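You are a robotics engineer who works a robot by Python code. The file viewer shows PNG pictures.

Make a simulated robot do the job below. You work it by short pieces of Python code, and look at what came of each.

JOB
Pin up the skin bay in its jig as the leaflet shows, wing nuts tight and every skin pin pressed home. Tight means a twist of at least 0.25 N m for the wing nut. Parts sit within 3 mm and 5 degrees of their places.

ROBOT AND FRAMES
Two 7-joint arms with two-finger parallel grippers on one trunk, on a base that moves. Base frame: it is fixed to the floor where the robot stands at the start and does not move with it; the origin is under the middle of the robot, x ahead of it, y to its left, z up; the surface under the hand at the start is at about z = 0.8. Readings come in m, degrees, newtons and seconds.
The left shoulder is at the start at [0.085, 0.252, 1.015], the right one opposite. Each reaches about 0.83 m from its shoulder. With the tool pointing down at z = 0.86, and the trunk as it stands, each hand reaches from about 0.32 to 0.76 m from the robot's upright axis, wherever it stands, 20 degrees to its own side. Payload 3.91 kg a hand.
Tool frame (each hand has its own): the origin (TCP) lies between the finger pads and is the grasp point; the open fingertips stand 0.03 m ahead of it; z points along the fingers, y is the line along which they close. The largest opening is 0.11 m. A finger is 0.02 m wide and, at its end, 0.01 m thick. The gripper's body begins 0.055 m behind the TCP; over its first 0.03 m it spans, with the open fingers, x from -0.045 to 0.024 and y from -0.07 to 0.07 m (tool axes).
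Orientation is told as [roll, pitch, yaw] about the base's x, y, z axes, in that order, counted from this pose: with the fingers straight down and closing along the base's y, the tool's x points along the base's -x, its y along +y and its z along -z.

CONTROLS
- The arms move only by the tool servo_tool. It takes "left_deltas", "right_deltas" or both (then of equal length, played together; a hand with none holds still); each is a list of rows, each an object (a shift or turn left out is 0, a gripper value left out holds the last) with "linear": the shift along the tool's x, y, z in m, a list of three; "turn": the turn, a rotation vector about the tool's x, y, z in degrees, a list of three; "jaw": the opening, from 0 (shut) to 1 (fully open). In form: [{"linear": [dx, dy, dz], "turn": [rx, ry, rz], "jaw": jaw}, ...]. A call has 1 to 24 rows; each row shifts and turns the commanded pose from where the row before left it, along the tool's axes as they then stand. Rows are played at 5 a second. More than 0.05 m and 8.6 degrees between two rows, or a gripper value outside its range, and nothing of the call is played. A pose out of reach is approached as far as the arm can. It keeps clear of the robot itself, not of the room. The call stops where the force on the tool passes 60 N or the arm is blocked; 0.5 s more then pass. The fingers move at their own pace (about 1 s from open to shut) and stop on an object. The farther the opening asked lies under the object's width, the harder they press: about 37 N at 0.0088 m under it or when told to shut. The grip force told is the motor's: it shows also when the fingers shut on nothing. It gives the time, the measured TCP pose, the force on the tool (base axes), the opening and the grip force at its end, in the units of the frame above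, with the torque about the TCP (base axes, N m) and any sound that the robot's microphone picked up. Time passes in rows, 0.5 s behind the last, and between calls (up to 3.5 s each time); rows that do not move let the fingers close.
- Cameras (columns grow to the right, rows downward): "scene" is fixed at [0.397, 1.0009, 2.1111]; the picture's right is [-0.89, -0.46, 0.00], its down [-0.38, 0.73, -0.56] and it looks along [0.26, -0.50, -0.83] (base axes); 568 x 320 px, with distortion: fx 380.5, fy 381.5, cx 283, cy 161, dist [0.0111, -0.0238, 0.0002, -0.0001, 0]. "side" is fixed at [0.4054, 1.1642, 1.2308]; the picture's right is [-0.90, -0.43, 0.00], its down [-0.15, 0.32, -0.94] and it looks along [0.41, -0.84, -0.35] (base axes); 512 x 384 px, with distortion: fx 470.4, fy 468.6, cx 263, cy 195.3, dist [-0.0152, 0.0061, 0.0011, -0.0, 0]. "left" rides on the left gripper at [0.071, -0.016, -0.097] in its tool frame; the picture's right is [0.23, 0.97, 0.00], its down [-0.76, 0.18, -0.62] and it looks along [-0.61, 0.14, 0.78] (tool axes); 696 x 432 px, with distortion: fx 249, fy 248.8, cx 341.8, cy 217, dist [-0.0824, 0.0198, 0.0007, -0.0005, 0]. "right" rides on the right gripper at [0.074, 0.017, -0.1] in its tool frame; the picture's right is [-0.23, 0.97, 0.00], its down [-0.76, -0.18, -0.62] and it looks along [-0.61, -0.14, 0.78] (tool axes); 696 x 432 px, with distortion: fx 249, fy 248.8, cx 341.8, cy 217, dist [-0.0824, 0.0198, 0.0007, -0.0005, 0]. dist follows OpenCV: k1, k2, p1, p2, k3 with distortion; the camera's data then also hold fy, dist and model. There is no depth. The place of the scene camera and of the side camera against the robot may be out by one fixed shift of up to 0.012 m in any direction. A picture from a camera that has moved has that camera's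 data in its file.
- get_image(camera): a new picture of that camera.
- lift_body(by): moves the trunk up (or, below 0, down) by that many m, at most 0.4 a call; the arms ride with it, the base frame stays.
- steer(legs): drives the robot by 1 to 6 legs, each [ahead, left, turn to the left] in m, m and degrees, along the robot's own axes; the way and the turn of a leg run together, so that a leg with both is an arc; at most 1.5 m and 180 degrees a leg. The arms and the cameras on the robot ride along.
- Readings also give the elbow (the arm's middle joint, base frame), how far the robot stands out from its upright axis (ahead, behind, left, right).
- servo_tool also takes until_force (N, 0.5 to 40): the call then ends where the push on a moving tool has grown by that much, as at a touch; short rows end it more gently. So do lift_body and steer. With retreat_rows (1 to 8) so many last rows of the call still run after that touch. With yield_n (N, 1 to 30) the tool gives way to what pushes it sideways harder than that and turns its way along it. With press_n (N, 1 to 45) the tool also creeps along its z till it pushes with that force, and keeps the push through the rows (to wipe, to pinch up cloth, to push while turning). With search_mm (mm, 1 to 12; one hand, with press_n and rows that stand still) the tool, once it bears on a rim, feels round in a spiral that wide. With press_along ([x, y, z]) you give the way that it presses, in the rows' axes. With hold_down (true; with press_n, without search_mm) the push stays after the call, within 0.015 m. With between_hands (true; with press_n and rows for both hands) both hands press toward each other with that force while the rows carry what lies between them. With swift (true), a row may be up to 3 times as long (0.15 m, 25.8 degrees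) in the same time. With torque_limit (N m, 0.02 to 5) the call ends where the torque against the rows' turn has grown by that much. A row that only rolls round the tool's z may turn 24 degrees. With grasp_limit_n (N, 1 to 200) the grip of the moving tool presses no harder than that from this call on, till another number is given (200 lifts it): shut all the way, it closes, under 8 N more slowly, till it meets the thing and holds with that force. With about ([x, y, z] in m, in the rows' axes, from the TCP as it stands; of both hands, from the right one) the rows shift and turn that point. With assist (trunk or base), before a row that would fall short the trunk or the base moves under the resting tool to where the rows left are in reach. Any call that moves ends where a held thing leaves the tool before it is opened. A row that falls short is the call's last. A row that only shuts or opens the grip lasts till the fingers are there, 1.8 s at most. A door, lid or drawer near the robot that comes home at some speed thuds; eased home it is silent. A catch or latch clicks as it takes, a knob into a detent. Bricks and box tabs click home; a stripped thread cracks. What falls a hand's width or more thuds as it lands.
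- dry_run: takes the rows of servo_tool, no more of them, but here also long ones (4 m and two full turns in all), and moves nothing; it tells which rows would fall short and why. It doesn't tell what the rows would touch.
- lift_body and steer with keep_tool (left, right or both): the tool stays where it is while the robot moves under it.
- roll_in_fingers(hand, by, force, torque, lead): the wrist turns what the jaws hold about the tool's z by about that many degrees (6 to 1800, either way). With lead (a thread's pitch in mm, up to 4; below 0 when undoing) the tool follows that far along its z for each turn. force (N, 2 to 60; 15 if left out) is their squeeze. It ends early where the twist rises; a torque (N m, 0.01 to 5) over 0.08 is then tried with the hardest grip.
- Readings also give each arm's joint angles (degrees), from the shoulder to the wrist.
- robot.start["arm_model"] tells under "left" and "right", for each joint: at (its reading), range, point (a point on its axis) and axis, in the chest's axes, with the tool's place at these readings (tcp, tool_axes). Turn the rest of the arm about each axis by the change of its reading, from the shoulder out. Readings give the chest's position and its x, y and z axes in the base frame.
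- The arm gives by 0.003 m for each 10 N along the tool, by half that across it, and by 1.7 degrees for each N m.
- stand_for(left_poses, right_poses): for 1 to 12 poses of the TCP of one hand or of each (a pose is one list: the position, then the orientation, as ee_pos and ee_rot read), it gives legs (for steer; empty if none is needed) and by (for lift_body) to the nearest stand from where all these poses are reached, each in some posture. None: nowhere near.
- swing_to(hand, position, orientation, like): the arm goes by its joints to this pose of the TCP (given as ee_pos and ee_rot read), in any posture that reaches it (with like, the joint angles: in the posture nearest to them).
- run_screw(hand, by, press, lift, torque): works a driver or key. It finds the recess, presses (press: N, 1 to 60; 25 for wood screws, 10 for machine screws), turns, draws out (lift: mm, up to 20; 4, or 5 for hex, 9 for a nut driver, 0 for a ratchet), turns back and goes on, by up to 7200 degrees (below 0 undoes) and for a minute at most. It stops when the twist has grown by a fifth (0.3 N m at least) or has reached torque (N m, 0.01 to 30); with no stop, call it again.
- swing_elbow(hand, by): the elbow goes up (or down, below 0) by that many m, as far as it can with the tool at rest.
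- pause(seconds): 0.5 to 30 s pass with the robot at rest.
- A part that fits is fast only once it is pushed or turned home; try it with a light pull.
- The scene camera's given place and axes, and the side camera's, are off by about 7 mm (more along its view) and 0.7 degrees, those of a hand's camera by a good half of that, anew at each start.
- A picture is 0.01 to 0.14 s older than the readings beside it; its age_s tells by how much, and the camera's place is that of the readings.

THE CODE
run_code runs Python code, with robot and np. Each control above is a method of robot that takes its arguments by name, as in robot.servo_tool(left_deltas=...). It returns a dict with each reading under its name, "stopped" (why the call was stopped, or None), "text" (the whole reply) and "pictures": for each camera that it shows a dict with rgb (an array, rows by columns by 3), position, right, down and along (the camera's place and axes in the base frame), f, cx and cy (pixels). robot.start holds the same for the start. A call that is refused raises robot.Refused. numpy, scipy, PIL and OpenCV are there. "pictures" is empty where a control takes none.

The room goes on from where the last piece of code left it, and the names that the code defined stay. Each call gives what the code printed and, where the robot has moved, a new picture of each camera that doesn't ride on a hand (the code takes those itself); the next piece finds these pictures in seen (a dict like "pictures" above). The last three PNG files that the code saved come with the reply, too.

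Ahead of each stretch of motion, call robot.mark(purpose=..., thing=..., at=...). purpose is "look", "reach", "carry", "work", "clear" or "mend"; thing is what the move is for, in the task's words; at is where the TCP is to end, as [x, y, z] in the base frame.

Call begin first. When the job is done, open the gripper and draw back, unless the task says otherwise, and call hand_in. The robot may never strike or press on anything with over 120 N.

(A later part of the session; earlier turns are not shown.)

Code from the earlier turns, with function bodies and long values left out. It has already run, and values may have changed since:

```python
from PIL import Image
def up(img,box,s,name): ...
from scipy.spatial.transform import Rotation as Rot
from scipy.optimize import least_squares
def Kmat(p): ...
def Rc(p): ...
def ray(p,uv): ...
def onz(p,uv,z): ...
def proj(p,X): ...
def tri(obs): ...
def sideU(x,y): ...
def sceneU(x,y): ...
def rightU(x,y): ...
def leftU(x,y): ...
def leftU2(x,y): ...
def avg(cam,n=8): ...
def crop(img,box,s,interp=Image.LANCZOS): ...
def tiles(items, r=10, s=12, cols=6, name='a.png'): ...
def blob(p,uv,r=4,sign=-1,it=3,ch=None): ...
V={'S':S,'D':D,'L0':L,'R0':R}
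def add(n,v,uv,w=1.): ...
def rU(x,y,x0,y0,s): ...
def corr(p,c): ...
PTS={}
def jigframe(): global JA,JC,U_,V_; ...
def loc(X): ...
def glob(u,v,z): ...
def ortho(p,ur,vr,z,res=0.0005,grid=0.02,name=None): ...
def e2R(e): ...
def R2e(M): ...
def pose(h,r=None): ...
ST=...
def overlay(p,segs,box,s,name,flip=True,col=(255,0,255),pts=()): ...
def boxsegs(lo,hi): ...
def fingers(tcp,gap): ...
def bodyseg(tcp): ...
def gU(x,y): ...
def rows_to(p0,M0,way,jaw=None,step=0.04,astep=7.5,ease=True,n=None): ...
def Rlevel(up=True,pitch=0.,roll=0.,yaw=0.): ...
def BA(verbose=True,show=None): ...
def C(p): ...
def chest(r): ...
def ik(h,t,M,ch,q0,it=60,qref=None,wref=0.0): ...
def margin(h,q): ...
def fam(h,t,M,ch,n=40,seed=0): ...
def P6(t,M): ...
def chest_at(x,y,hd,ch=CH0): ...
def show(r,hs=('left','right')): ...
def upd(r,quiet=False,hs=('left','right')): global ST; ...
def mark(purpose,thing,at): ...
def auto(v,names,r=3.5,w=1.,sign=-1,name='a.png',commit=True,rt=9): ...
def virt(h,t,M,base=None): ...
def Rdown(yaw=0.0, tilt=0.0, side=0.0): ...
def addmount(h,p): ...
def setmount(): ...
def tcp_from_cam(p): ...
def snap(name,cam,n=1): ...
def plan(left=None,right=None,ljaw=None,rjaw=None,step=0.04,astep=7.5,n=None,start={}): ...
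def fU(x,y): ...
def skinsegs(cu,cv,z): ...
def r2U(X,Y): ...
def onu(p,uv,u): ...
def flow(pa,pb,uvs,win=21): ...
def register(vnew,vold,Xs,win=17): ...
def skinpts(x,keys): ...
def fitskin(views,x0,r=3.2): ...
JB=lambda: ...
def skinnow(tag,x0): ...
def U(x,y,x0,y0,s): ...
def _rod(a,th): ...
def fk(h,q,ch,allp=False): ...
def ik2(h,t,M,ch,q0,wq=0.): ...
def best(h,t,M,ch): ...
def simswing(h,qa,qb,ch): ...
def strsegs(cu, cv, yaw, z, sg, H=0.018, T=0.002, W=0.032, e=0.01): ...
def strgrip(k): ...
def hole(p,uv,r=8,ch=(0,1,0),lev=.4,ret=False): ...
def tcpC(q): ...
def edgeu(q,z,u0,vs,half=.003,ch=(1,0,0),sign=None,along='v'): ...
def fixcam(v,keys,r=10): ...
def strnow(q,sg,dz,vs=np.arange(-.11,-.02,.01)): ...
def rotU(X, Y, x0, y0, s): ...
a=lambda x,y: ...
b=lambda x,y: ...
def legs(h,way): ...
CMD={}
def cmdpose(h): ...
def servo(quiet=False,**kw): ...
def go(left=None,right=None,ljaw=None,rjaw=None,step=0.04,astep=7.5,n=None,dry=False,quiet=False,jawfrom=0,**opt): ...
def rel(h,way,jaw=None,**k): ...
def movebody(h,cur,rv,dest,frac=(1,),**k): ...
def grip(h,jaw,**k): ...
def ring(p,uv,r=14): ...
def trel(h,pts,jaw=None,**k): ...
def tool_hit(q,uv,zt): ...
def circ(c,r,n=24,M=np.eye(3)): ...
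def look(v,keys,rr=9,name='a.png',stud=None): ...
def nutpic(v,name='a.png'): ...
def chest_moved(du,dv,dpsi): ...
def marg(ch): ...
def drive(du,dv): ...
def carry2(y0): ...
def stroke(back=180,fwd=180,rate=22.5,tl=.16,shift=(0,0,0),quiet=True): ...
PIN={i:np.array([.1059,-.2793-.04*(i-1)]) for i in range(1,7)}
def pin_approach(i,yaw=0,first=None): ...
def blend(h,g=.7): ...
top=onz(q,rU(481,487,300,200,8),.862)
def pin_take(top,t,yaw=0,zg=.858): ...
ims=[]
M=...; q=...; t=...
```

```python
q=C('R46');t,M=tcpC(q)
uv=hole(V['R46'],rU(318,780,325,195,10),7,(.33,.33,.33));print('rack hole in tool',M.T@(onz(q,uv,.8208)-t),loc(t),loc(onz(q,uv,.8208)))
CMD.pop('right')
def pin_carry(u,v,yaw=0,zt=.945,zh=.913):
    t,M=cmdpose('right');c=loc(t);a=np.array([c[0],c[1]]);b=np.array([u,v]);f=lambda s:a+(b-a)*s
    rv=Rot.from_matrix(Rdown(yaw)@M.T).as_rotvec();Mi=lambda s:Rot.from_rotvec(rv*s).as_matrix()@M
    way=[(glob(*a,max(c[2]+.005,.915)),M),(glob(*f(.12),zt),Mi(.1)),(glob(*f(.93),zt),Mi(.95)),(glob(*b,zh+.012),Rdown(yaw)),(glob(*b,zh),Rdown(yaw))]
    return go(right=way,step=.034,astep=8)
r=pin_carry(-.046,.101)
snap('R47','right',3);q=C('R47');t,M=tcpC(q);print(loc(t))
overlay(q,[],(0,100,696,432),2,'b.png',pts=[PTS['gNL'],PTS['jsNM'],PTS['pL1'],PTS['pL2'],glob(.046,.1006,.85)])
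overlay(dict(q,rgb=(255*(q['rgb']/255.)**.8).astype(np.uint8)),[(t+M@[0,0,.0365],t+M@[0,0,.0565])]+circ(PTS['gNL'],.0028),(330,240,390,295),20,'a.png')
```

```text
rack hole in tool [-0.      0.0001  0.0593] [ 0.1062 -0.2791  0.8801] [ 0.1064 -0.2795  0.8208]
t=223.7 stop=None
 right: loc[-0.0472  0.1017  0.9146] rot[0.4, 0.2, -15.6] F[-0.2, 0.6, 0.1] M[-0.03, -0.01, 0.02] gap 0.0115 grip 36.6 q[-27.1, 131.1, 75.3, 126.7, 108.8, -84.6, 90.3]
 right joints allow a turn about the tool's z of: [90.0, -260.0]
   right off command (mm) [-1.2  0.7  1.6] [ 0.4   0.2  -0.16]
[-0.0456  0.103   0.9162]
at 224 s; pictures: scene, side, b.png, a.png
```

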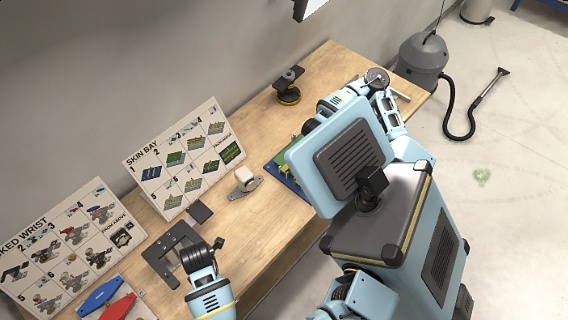

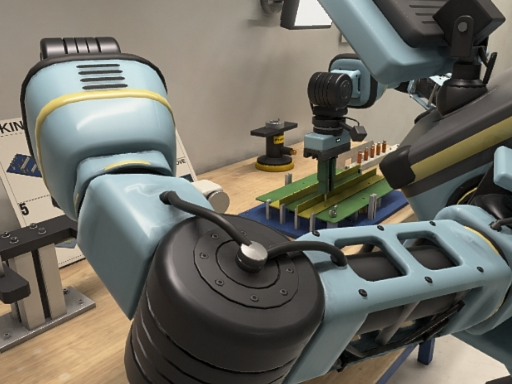

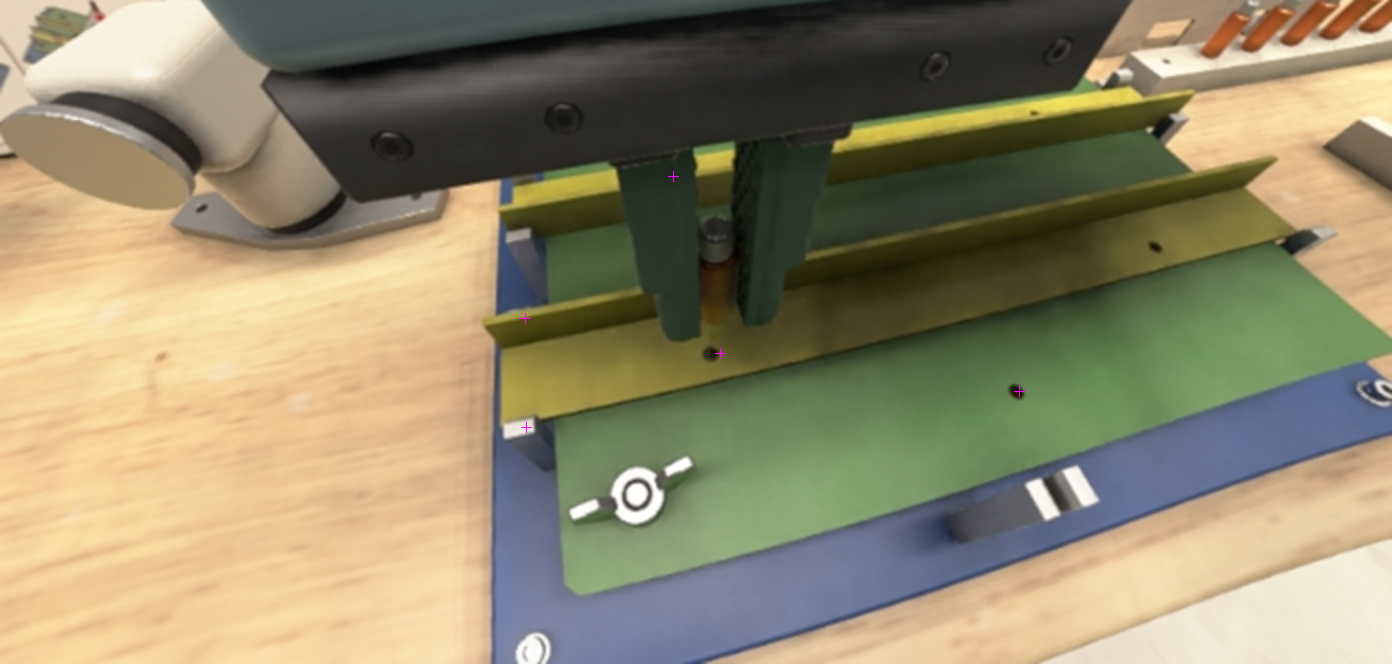

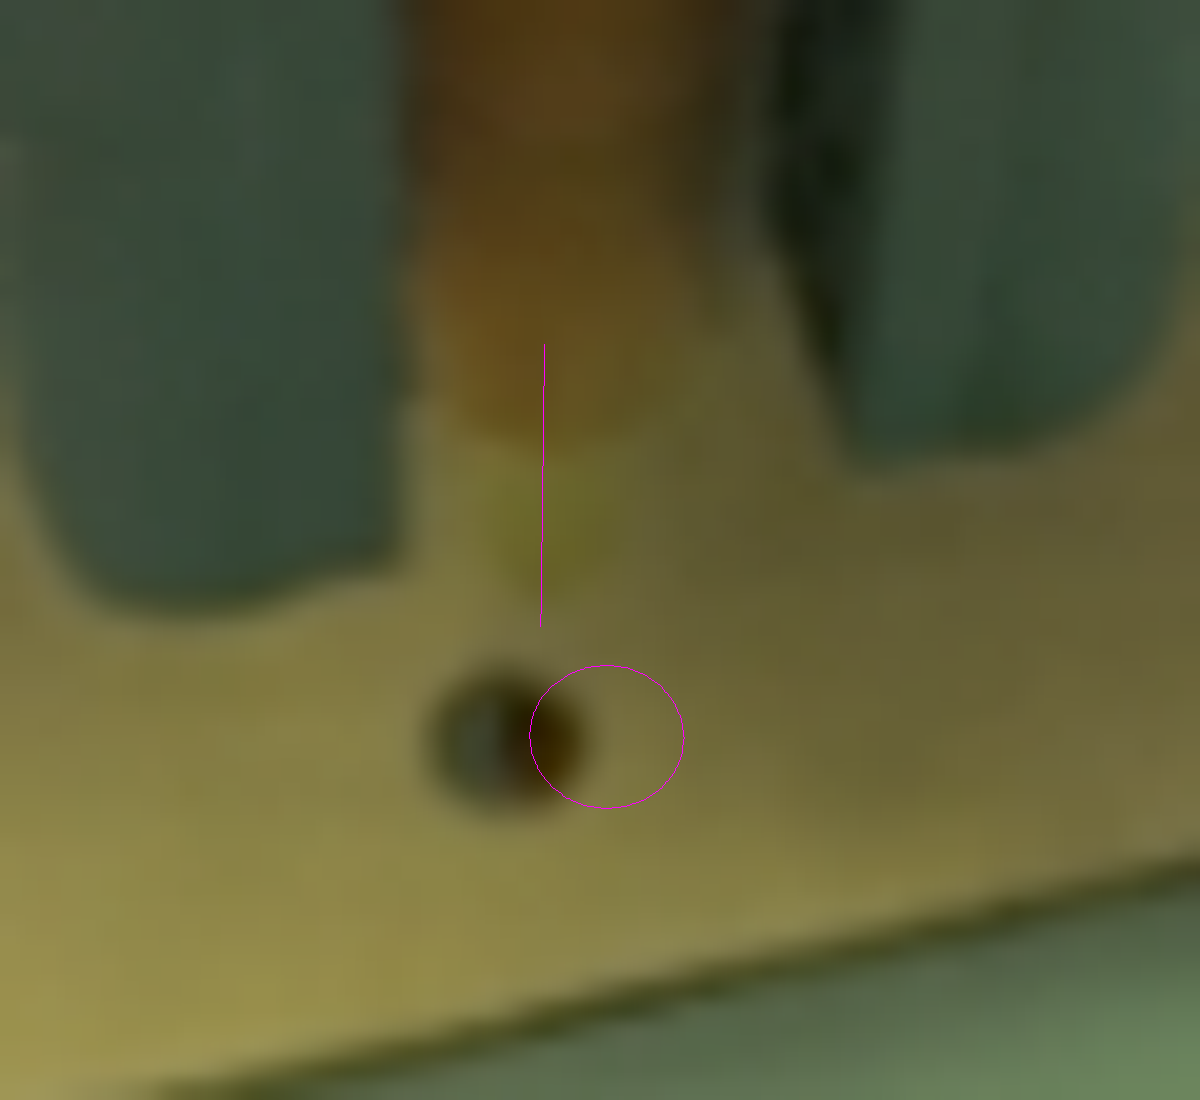

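```python
def camfit(v,obs,sp=.0012,sr=.15):
    q=C(v);X=np.array([o[0] for o in obs]);uvs=np.array([o[1] for o in obs]);w=np.array([o[2] for o in obs])[:,None]
    s=least_squares(lambda c:np.r_[((proj(corr(q,c),X)-uvs)*w/.3).ravel(),c[:3]/sp,c[3:]/np.radians(sr)],np.zeros(6),x_scale=1e-3)
    print('cam fix',(s.x[:3]*1e3).round(1),np.degrees(s.x[3:]).round(2),'res px',(proj(corr(q,s.x),X)-uvs).round(1).tolist())
    return corr(q,s.x)
b=lambda x,y:rU(x,y,0,100,2);p=V['R47']
obs=[(PTS['jsNM'],hole(p,b(1016,391),8),1),(glob(-.0877,.1352,.858),b(637,495),.4),(PTS['gFR'],blob(p,b(1035,113),4),.3),(PTS['fNL'],b(1041,499),.2),(PTS['fNR'],b(1080,485),.2),(PTS['pL1'],b(519,428),.3),(PTS['scNL'],b(533,650),.2)]
q=camfit('R47',obs);t,M=tcpC(q)
hL=loc(onz(q,hole(p,b(711,353),8,(.5,.5,0)),.85));hR=loc(onz(q,hole(p,b(1155,247),6,(.5,.5,0)),.85))
print('near stringer holes',hL,hR,'tcp',loc(t),'tip',loc(t+M@[0,0,.053]),R2e(M))
ortho(dict(q,rgb=(255*(q['rgb']/255.)**.7).astype(np.uint8)),(-.075,-.015),(.07,.19),.85,.0001,.005,name='a.png')
ortho(dict(q,rgb=(255*(q['rgb']/255.)**.7).astype(np.uint8)),(-.075,.075),(-.2,-.05),.85,.00015,.01,name='b.png')
```

```text
cam fix [-1.5 -0.2  0.3] [ 0.   -0.01 -0.1 ] res px [[0.1, -0.2], [0.0, 0.6], [1.4, 1.9], [-1.3, 0.3], [-0.5, -0.1], [-1.3, 0.4], [-0.4, -1.9]]
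near stringer holes [-0.0457  0.1031  0.85  ] [-0.0457 -0.0974  0.85  ] tcp [-0.0458  0.1015  0.9158] tip [-0.0459  0.1018  0.8628] [  0.3492   0.0784 -15.6138]
at 224 s; pictures: a.png, b.png
```

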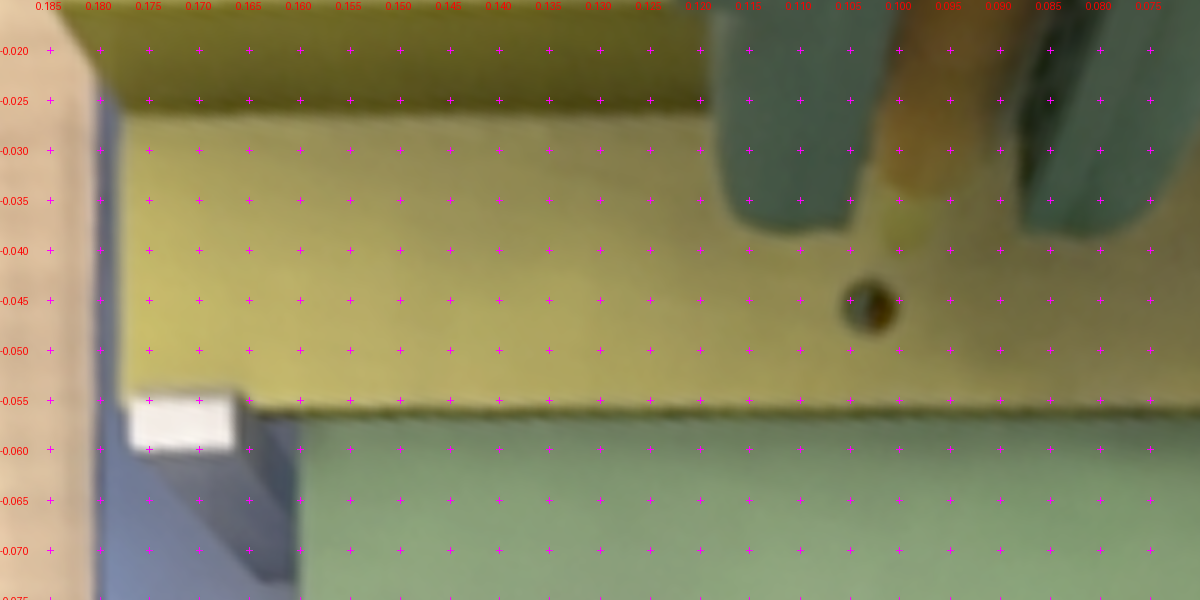

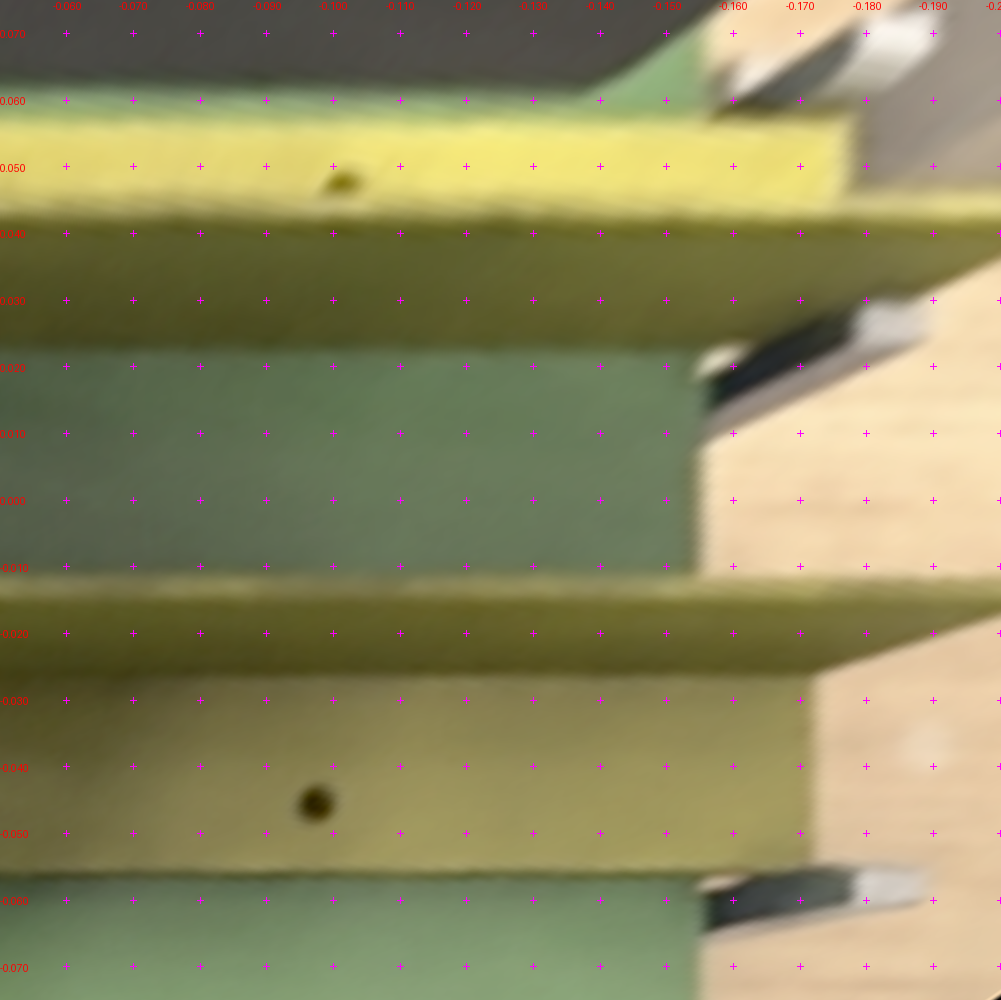

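```python
mark('work','skin pin',glob(-.0458,.1006,.886))
r=rel('right',[(-.0002,.0002,-.007),(-.0002,.0002,-.0135),(-.0002,-.0009,-.017),(-.0002,-.0009,-.032)],step=.0025,until_force=5)
snap('R48','right',2);q=C('R48');t,M=tcpC(q);print(loc(t))
overlay(dict(q,rgb=(255*(q['rgb']/255.)**.7).astype(np.uint8)),[],(310,195,410,305),10,'a.png')
overlay(q,[],(0,100,696,432),2,'b.png')
```

```text
t=226.3 stop=stopped in row 11 (right hand): the force on the tool changed by as much as was asked; the commanded pose now lies on the row's line, as far along as the tool got
 right: loc[-0.0469  0.1007  0.8962] rot[0.6, 0.4, -15.5] F[-2.0, 2.3, -1.5] M[0.17, 0.06, 0.02] gap 0.0115 grip 36.6 q[-28.5, 130.5, 73.3, 127.7, 106.5, -82.3, 90.3]
 right joints allow a turn about the tool's z of: [80.0, -260.0]
 stopped in row 11 (right hand): the force on the tool changed by as much as was asked; the commanded pose now lies on the row's line, as far along as the tool got
[-0.0465  0.101   0.8962]
at 226 s; pictures: scene, side, a.png, b.png
```

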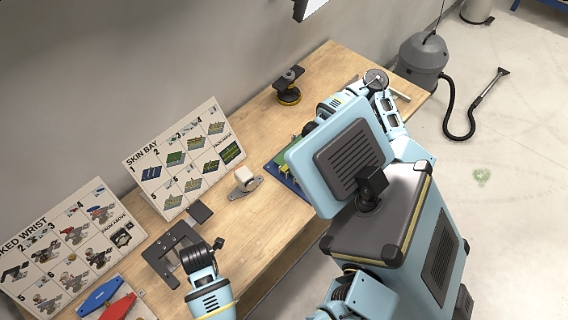

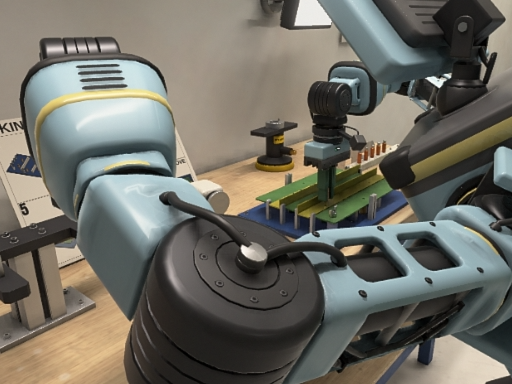

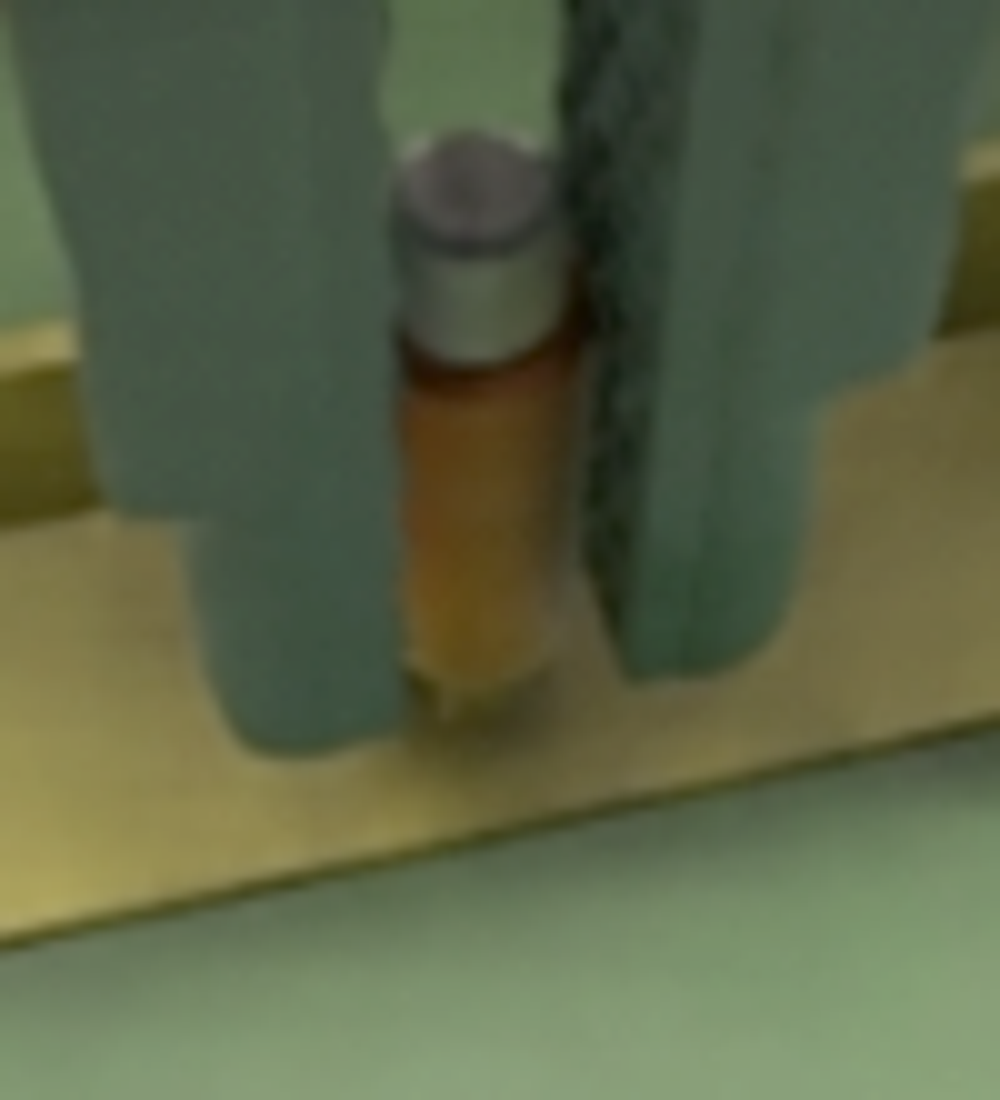

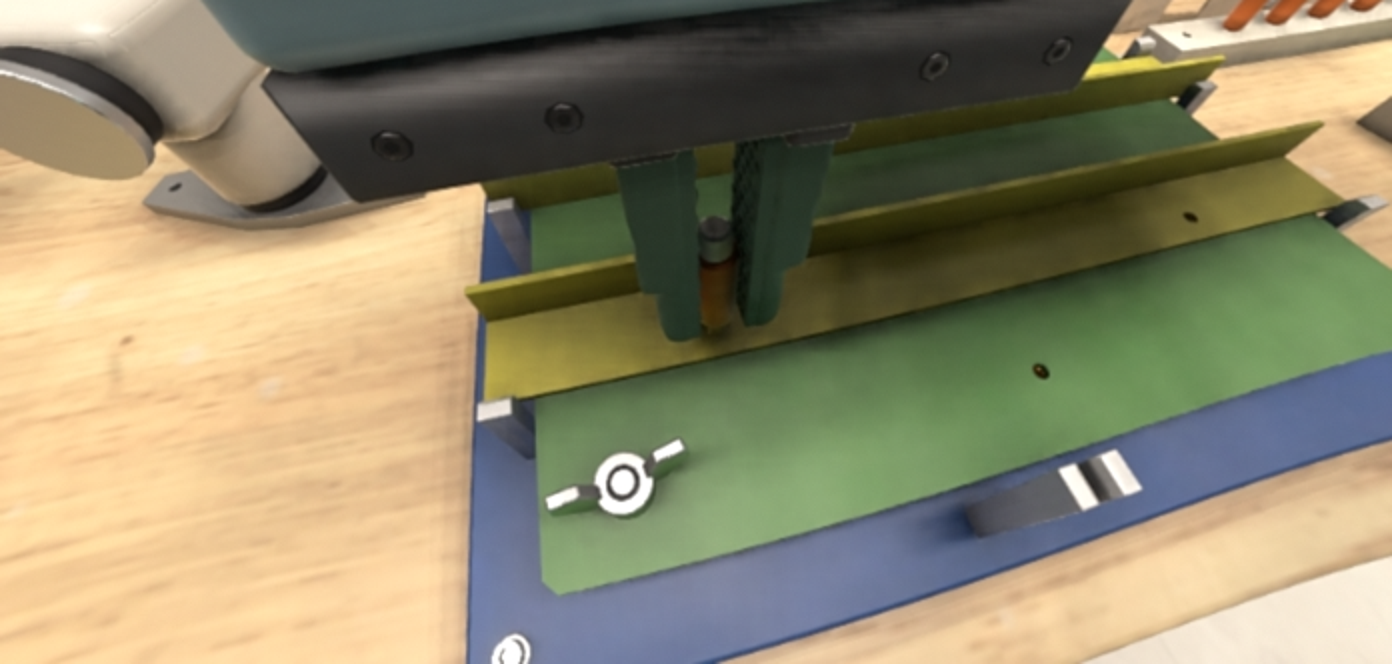

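```python
p=V['R48']
obs=[(PTS['jsNM'],hole(p,b(1040,371),8),1),(glob(-.0877,.1352,.858),b(623,483),.4),(PTS['fNL'],b(1078,486),.2),(PTS['fNR'],b(1121,472),.2),(PTS['pL1'],b(494,410),.3),(PTS['scNL'],b(511,652),.1)]
q=camfit('R48',obs);t,M=tcpC(q)
hR=loc(onz(q,hole(p,b(1190,217),6,(.5,.5,0)),.85))
print('near stringer right hole',hR,'tcp',loc(t),'tip',loc(t+M@[0,0,.053]),R2e(M))
print('left end',edgeu(q,.85,.176,[-.035,-.04,-.045],half=.004,ch=(.5,.5,-1),along='u'))
print(np.array(ST['right_ft_force'])@JB(),np.array(ST['right_moment'])@JB())
```

```text
cam fix [-0.8  1.2  0.5] [-0.02 -0.07  0.07] res px [[0.0, -0.1], [0.5, 0.5], [-0.9, 0.1], [-0.2, 0.4], [-1.0, 0.6], [0.2, -3.3]]
near stringer right hole [-0.0457 -0.0996  0.85  ] tcp [-0.0455  0.0997  0.8965] tip [-0.0459  0.1003  0.8435] [  0.6541   0.4586 -15.6024]
left end [0.1752 0.1752 0.1752]
[-2.5403  1.6843 -1.5   ] [0.1479 0.1031 0.02  ]
at 226 s; pictures: none, as the robot has not moved
```

```python
t,M=cmdpose('right');Mq=Rot.from_rotvec(Rot.from_matrix(Rdown(0)@M.T).as_rotvec()*.7).as_matrix()@M
tip=t+M@[0,0,.05]-.0005*U_+.0004*V_
r=go(right=[(tip-Mq@[0,0,.05]-[0,0,.002],Mq),(tip-Mq@[0,0,.05]-[0,0,.019],Mq)],step=.002,until_force=15)
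def pinpic(v,name='a.png'):
    snap(v,'right',2);q=C(v);t,M=tcpC(q);print('cam tcp',loc(t))
    return overlay(dict(q,rgb=(255*(q['rgb']/255.)**.7).astype(np.uint8)),[],(310,195,410,305),10,name)
pinpic('R49')
```

```text
t=229.3 stop=stopped in row 12 (right hand): the force on the tool changed by as much as was asked; the commanded pose now lies on the row's line, as far along as the tool got
 right: loc[-0.0475  0.1003  0.8852] rot[-0.1, -0.2, -15.5] F[-2.1, 2.3, -0.6] M[0.12, 0.03, -0.04] gap 0.0115 grip 37.3 q[-28.8, 131.3, 71.7, 128.3, 104.7, -81.3, 91.3]
 right joints allow a turn about the tool's z of: [80.0, -260.0]
 heard: snap
 stopped in row 12 (right hand): the force on the tool changed by as much as was asked; the commanded pose now lies on the row's line, as far along as the tool got
cam tcp [-0.0479  0.1017  0.8861]
at 229 s; pictures: scene, side, a.png
```

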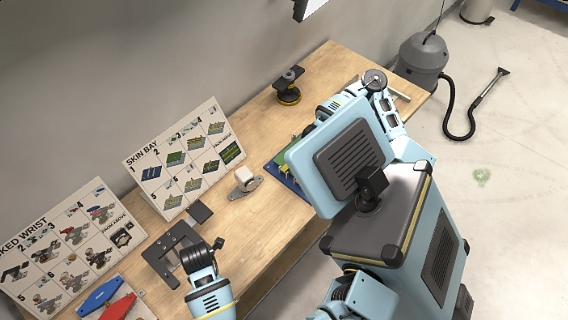

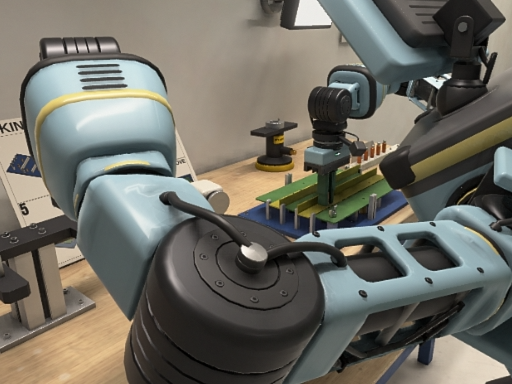

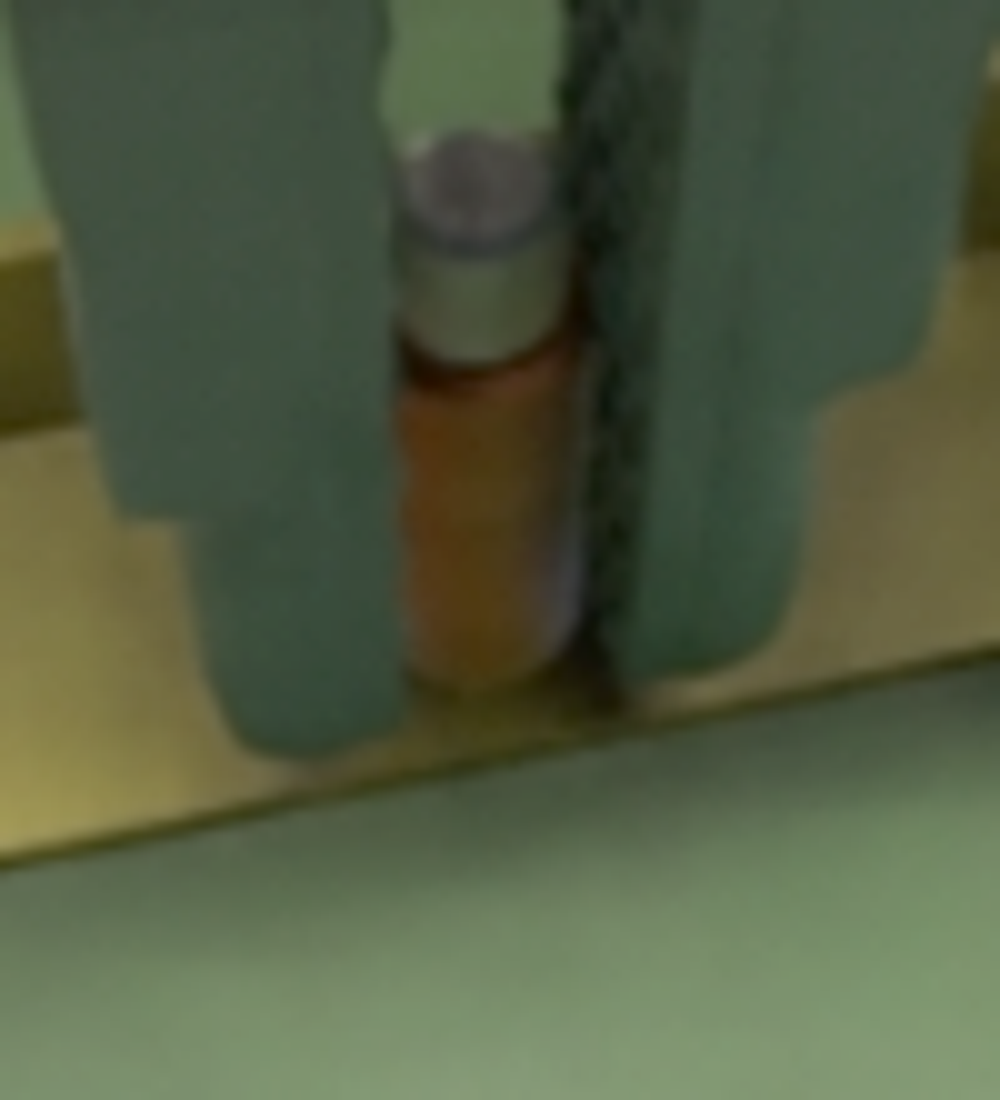

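```python
r=servo(right_deltas=[{'linear':[0,0,-.0015]},{},{}])
if r['right_ft_force'][2]<-2 and 'heard' not in r['text']:
    mark('clear','skin pin',glob(-.046,.1,.93))
    r=grip('right',.22,quiet=True)
    r=pin_approach(2,first=.925)
    snap('R50','right',2);q=C('R50')
    overlay(q,circ(glob(*PIN[2],.863),.004),(300,200,480,330),8,'a.png')
```

```text
t=230.0 stop=None
 right: loc[-0.0475  0.1004  0.8852] rot[-0.2, -0.3, -15.5] F[-0.1, 0.1, -3.2] M[0.04, 0.04, -0.02] gap 0.0115 grip 37.0 q[-28.7, 131.4, 71.7, 128.4, 104.6, -81.3, 91.5]
 right joints allow a turn about the tool's z of: [80.0, -260.0]
   right off command (mm) [-0.   0.1 -1.5] [-0.1 -0.1 -0. ]
t=234.0 stop=None
 right: loc[ 0.1081 -0.3202  0.8992] rot[-0.1, -0.3, -15.5] F[0.1, -0.9, 0.0] M[0.01, 0.0, -0.02] gap 0.0238 grip 0.1 q[-17.8, 96.6, 60.6, 78.2, 92.2, -98.2, 9.5]
 right joints allow a turn about the tool's z of: [160.0, -180.0]
   right off command (mm) [ 2.2 -0.9  0.2] [-0.1  -0.3  -0.05]
at 234 s; pictures: scene, side, a.png
```

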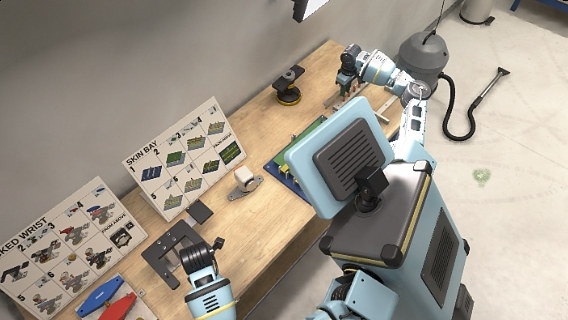

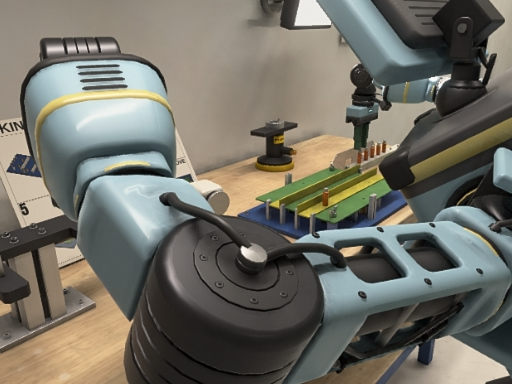

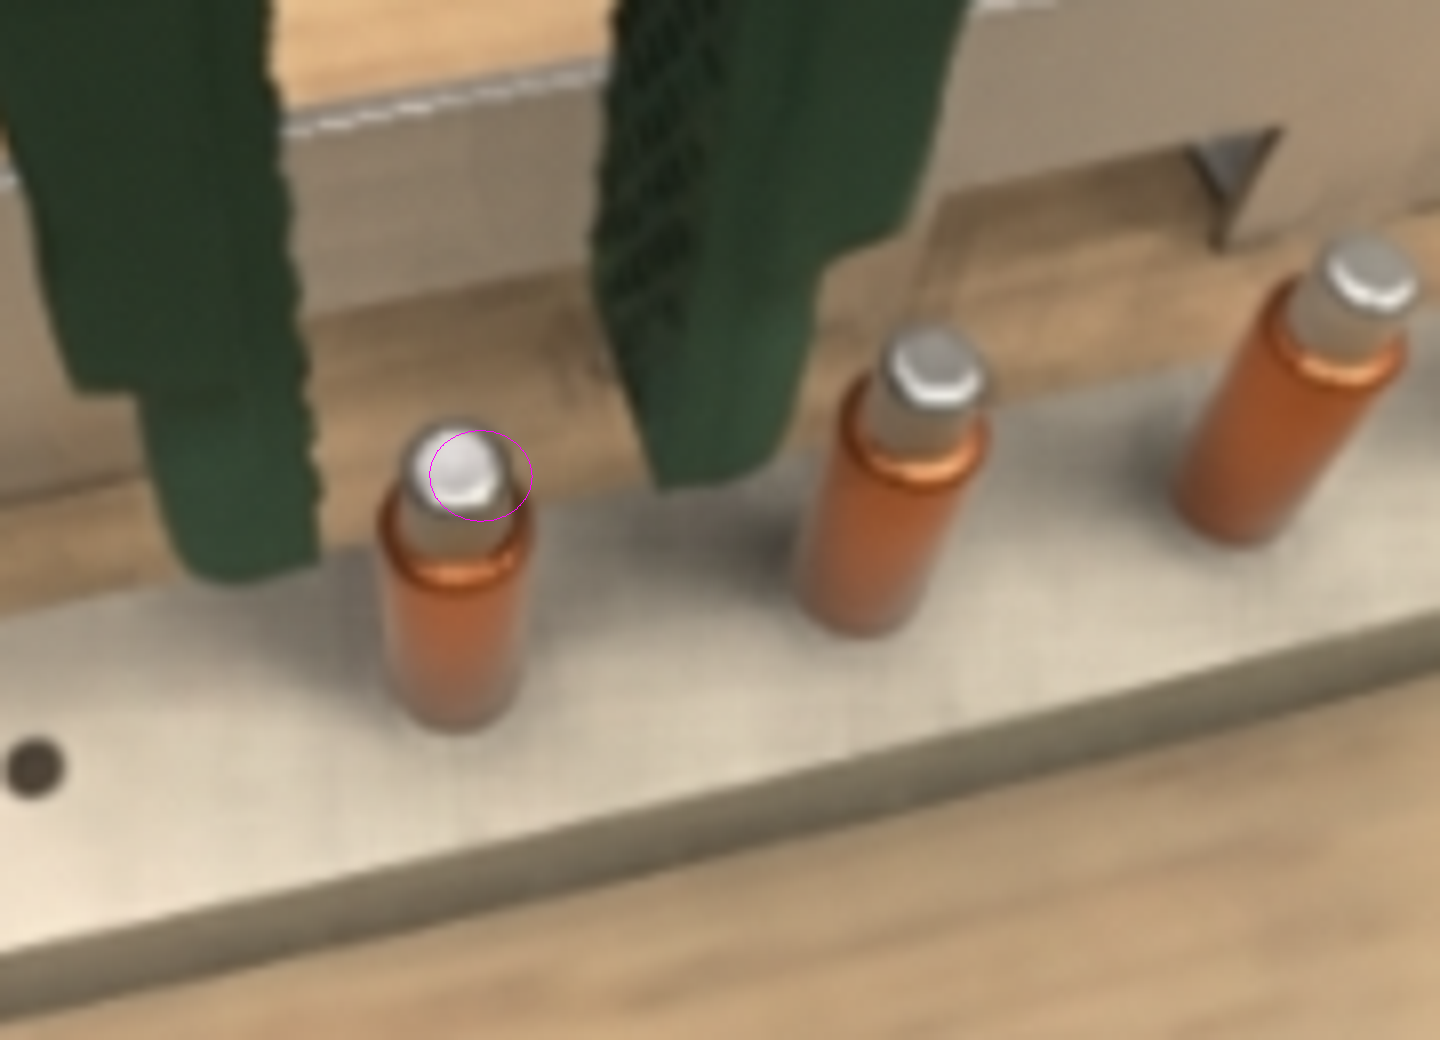

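```python
q=C('R50');t,M=tcpC(q)
top=onz(q,rU(457,467,300,200,8),.862)
print(loc(top),loc(t),loc(cmdpose('right')[0]),loc(pose('right')[0]),PIN[2])
lt=loc(top)
overlay(q,circ(lt[0],lt[1],.862,.006) if False else [],(300,200,410,300),8,'a.png',pts=[top])
```

```text
[ 0.1076 -0.3178  0.862 ] [ 0.1078 -0.3179  0.8993] [ 0.1059 -0.3193  0.899 ] [ 0.1081 -0.3202  0.8992] [ 0.1059 -0.3193]
at 234 s; pictures: a.png
```

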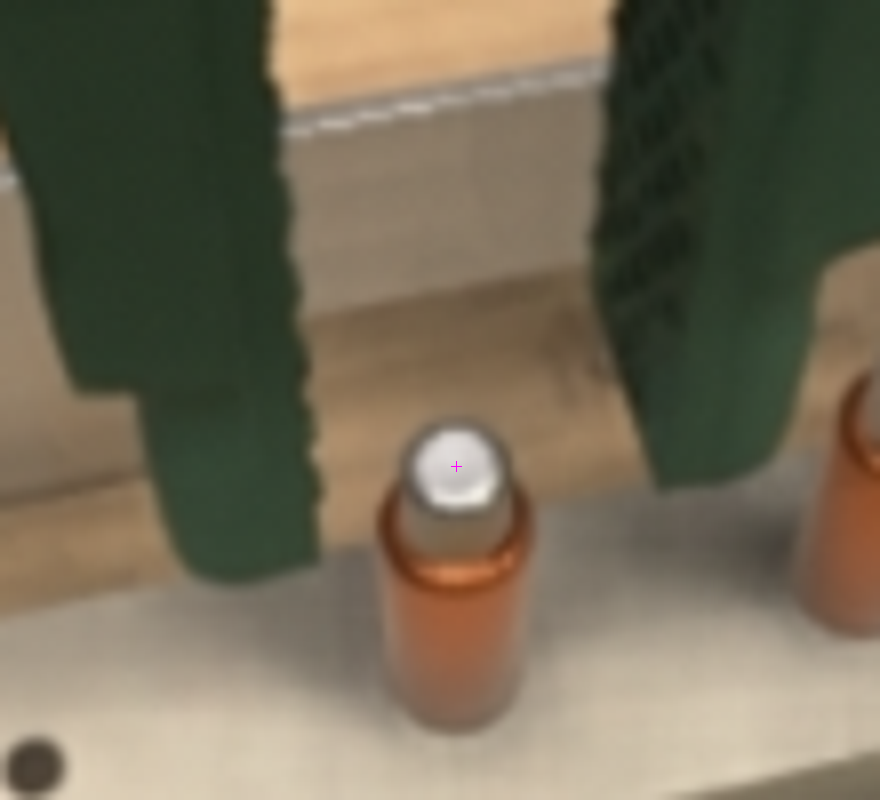

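```python
mark('reach','skin pin',glob(*PIN[2],.858))
r=pin_take(top,t)
q=C('Rg');print(loc(tcpC(q)[0]))
overlay(dict(q,rgb=(255*(q['rgb']/255.)**.7).astype(np.uint8)),[],(290,175,420,305),7,'a.png')
```

```text
t=236.1 stop=None
 right: loc[ 0.107  -0.319   0.8574] rot[-0.2, -0.3, -15.5] F[-0.6, -0.7, -0.5] M[0.01, -0.03, -0.02] gap 0.0116 grip 37.6 q[-20.7, 95.5, 57.4, 79.8, 92.6, -92.1, 10.1]
 right joints allow a turn about the tool's z of: [160.0, -180.0]
   right off command (mm) [ 1.3  0.2 -0.3] [-0.2  -0.3  -0.05]
[ 0.1073 -0.3172  0.858 ]
at 236 s; pictures: scene, side, a.png
```

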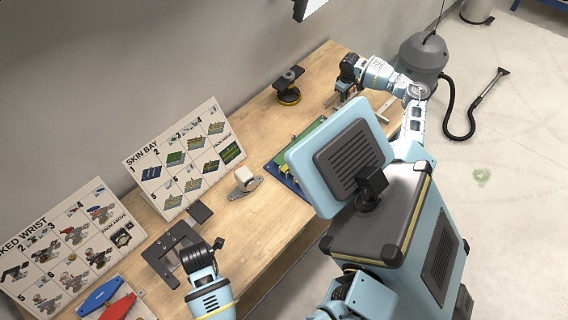

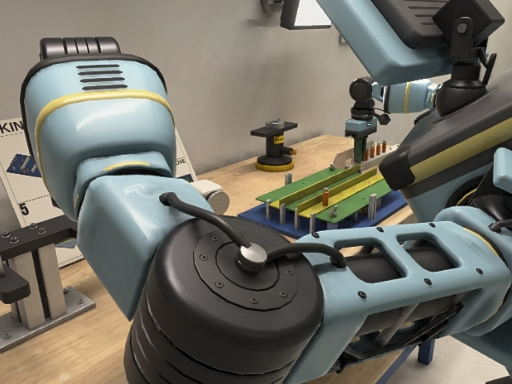

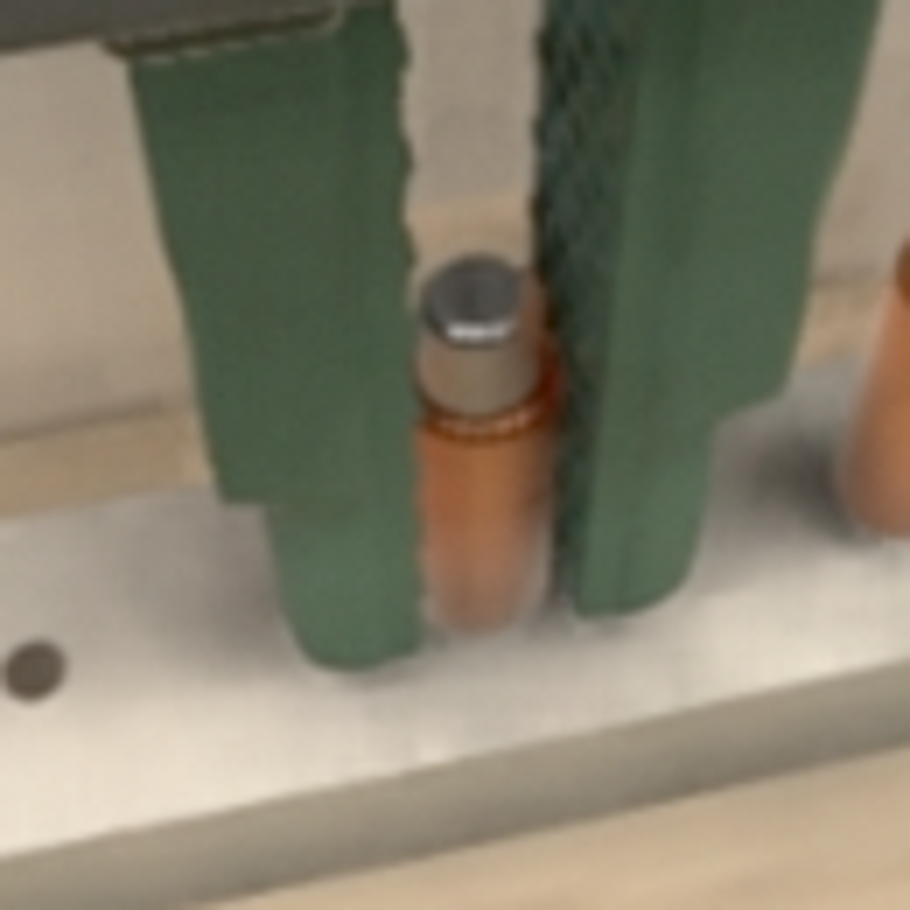

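```python
for k in ['gFR','gNL','stL','stR','jsFL','jsFR','jsNR','fFL','fFR','fNL','fNR']: print(k,loc(PTS[k]))
mark('carry','skin pin',glob(.046,.1005,.886))
r=trel('right',[(0,0,-.024)],step=.012,until_force=12)
if not r['stopped']:
    r=pin_carry(.046,.1005,zt=.95)
    pinpic('R51')
```

```text
gFR [ 0.0459 -0.0991  0.85  ]
gNL [-0.0459  0.101   0.85  ]
stL [-0.0878  0.1336  0.8545]
stR [ 0.0881 -0.1356  0.8545]
jsFL [0.0465 0.1002 0.8474]
jsFR [ 0.0464 -0.0995  0.8474]
jsNR [-0.0455 -0.0993  0.8473]
fFL [0.1182 0.0254 0.8699]
fFR [0.1183 0.0139 0.8698]
fNL [-0.1187  0.0263  0.8699]
fNR [-0.1187  0.0139  0.8699]
t=237.5 stop=None
 right: loc[ 0.1072 -0.3195  0.8819] rot[-0.2, -0.3, -15.5] F[0.1, -0.6, 0.3] M[0.02, -0.02, 0.0] gap 0.0116 grip 36.5 q[-18.2, 96.1, 58.5, 79.2, 92.4, -95.7, 9.9]
 right joints allow a turn about the tool's z of: [160.0, -180.0]
   right off command (mm) [ 1.6 -0.3  0.2] [-0.2  -0.3  -0.05]
t=241.2 stop=None
 right: loc[0.0474 0.1031 0.9124] rot[-0.1, -0.1, -15.6] F[-0.1, 0.3, -0.3] M[0.0, 0.02, -0.01] gap 0.0116 grip 36.5 q[-24.9, 135.8, 66.6, 108.3, 109.7, -82.4, 74.0]
 right joints allow a turn about the tool's z of: [100.0, -250.0]
   right off command (mm) [ 1.4  2.6 -0.6] [-0.1  -0.1  -0.15]
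cam tcp [0.047  0.1032 0.9125]
at 241 s; pictures: scene, side, a.png
```

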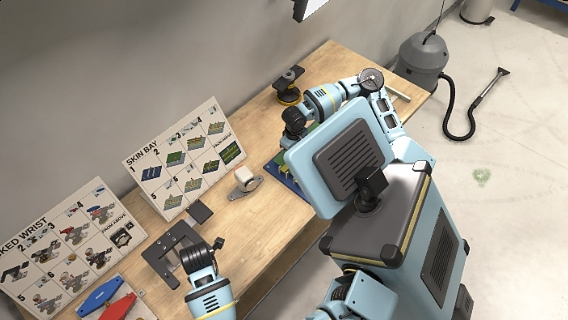

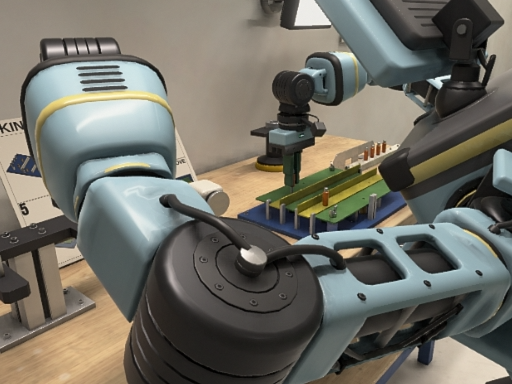

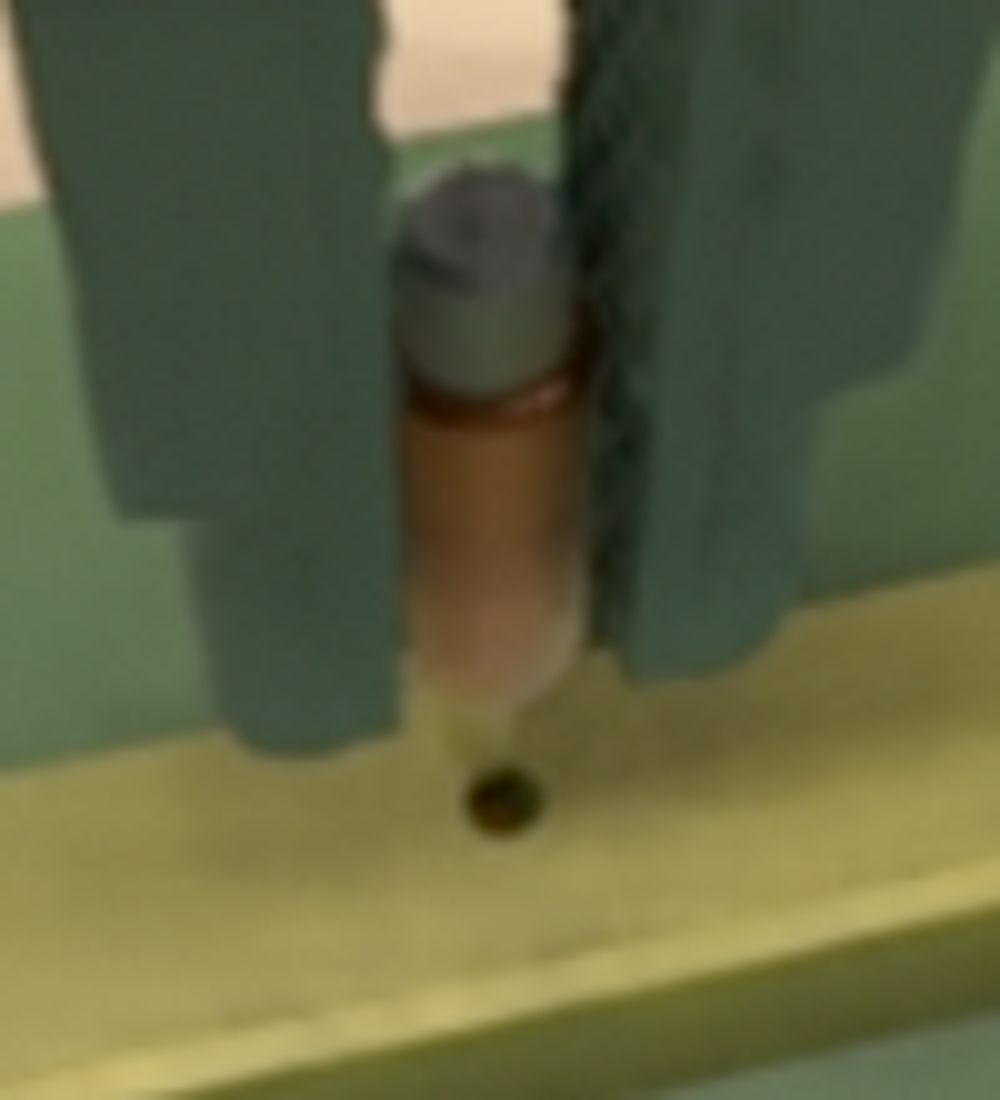

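```python
snap('R51','right',6);q=C('R51');t,M=tcpC(q)
h=onz(q,rU(505,802,310,195,10),.850);print('hole',loc(h),'tcp',loc(t),'tip pred',loc(t+M@[0,0,.053]))
print('tip seen',tool_hit(q,rU(478,757,310,195,10),.053))
g=dict(q,rgb=(255*(q['rgb']/255.)**.5).astype(np.uint8))
im1=overlay(g,[],(345,255,375,285),30,None)
lh=loc(h)
im2=overlay(g,circ(h,.0025)+circ(h-[0,0,.0027],.0025)+circ(t+M@[0,0,.053],.001)+circ(t+M@[0,0,.049],.002)+circ(t+M@[0,0,.036],.006),(345,255,375,285),30,None)
im=Image.new('RGB',(1800,900));im.paste(im1,(0,0));im.paste(im2,(900,0));im.save('a.png')
overlay(q,[],(0,0,696,432),2,'b.png',pts=[PTS[k] for k in PTS if k[0]!='_'])
```

```text
hole [0.0464 0.1008 0.85  ] tcp [0.047  0.1032 0.9125] tip pred [0.0471 0.1032 0.8595]
tip seen [ 0.0013 -0.0002  0.053 ]
at 241 s; pictures: a.png, b.png
```

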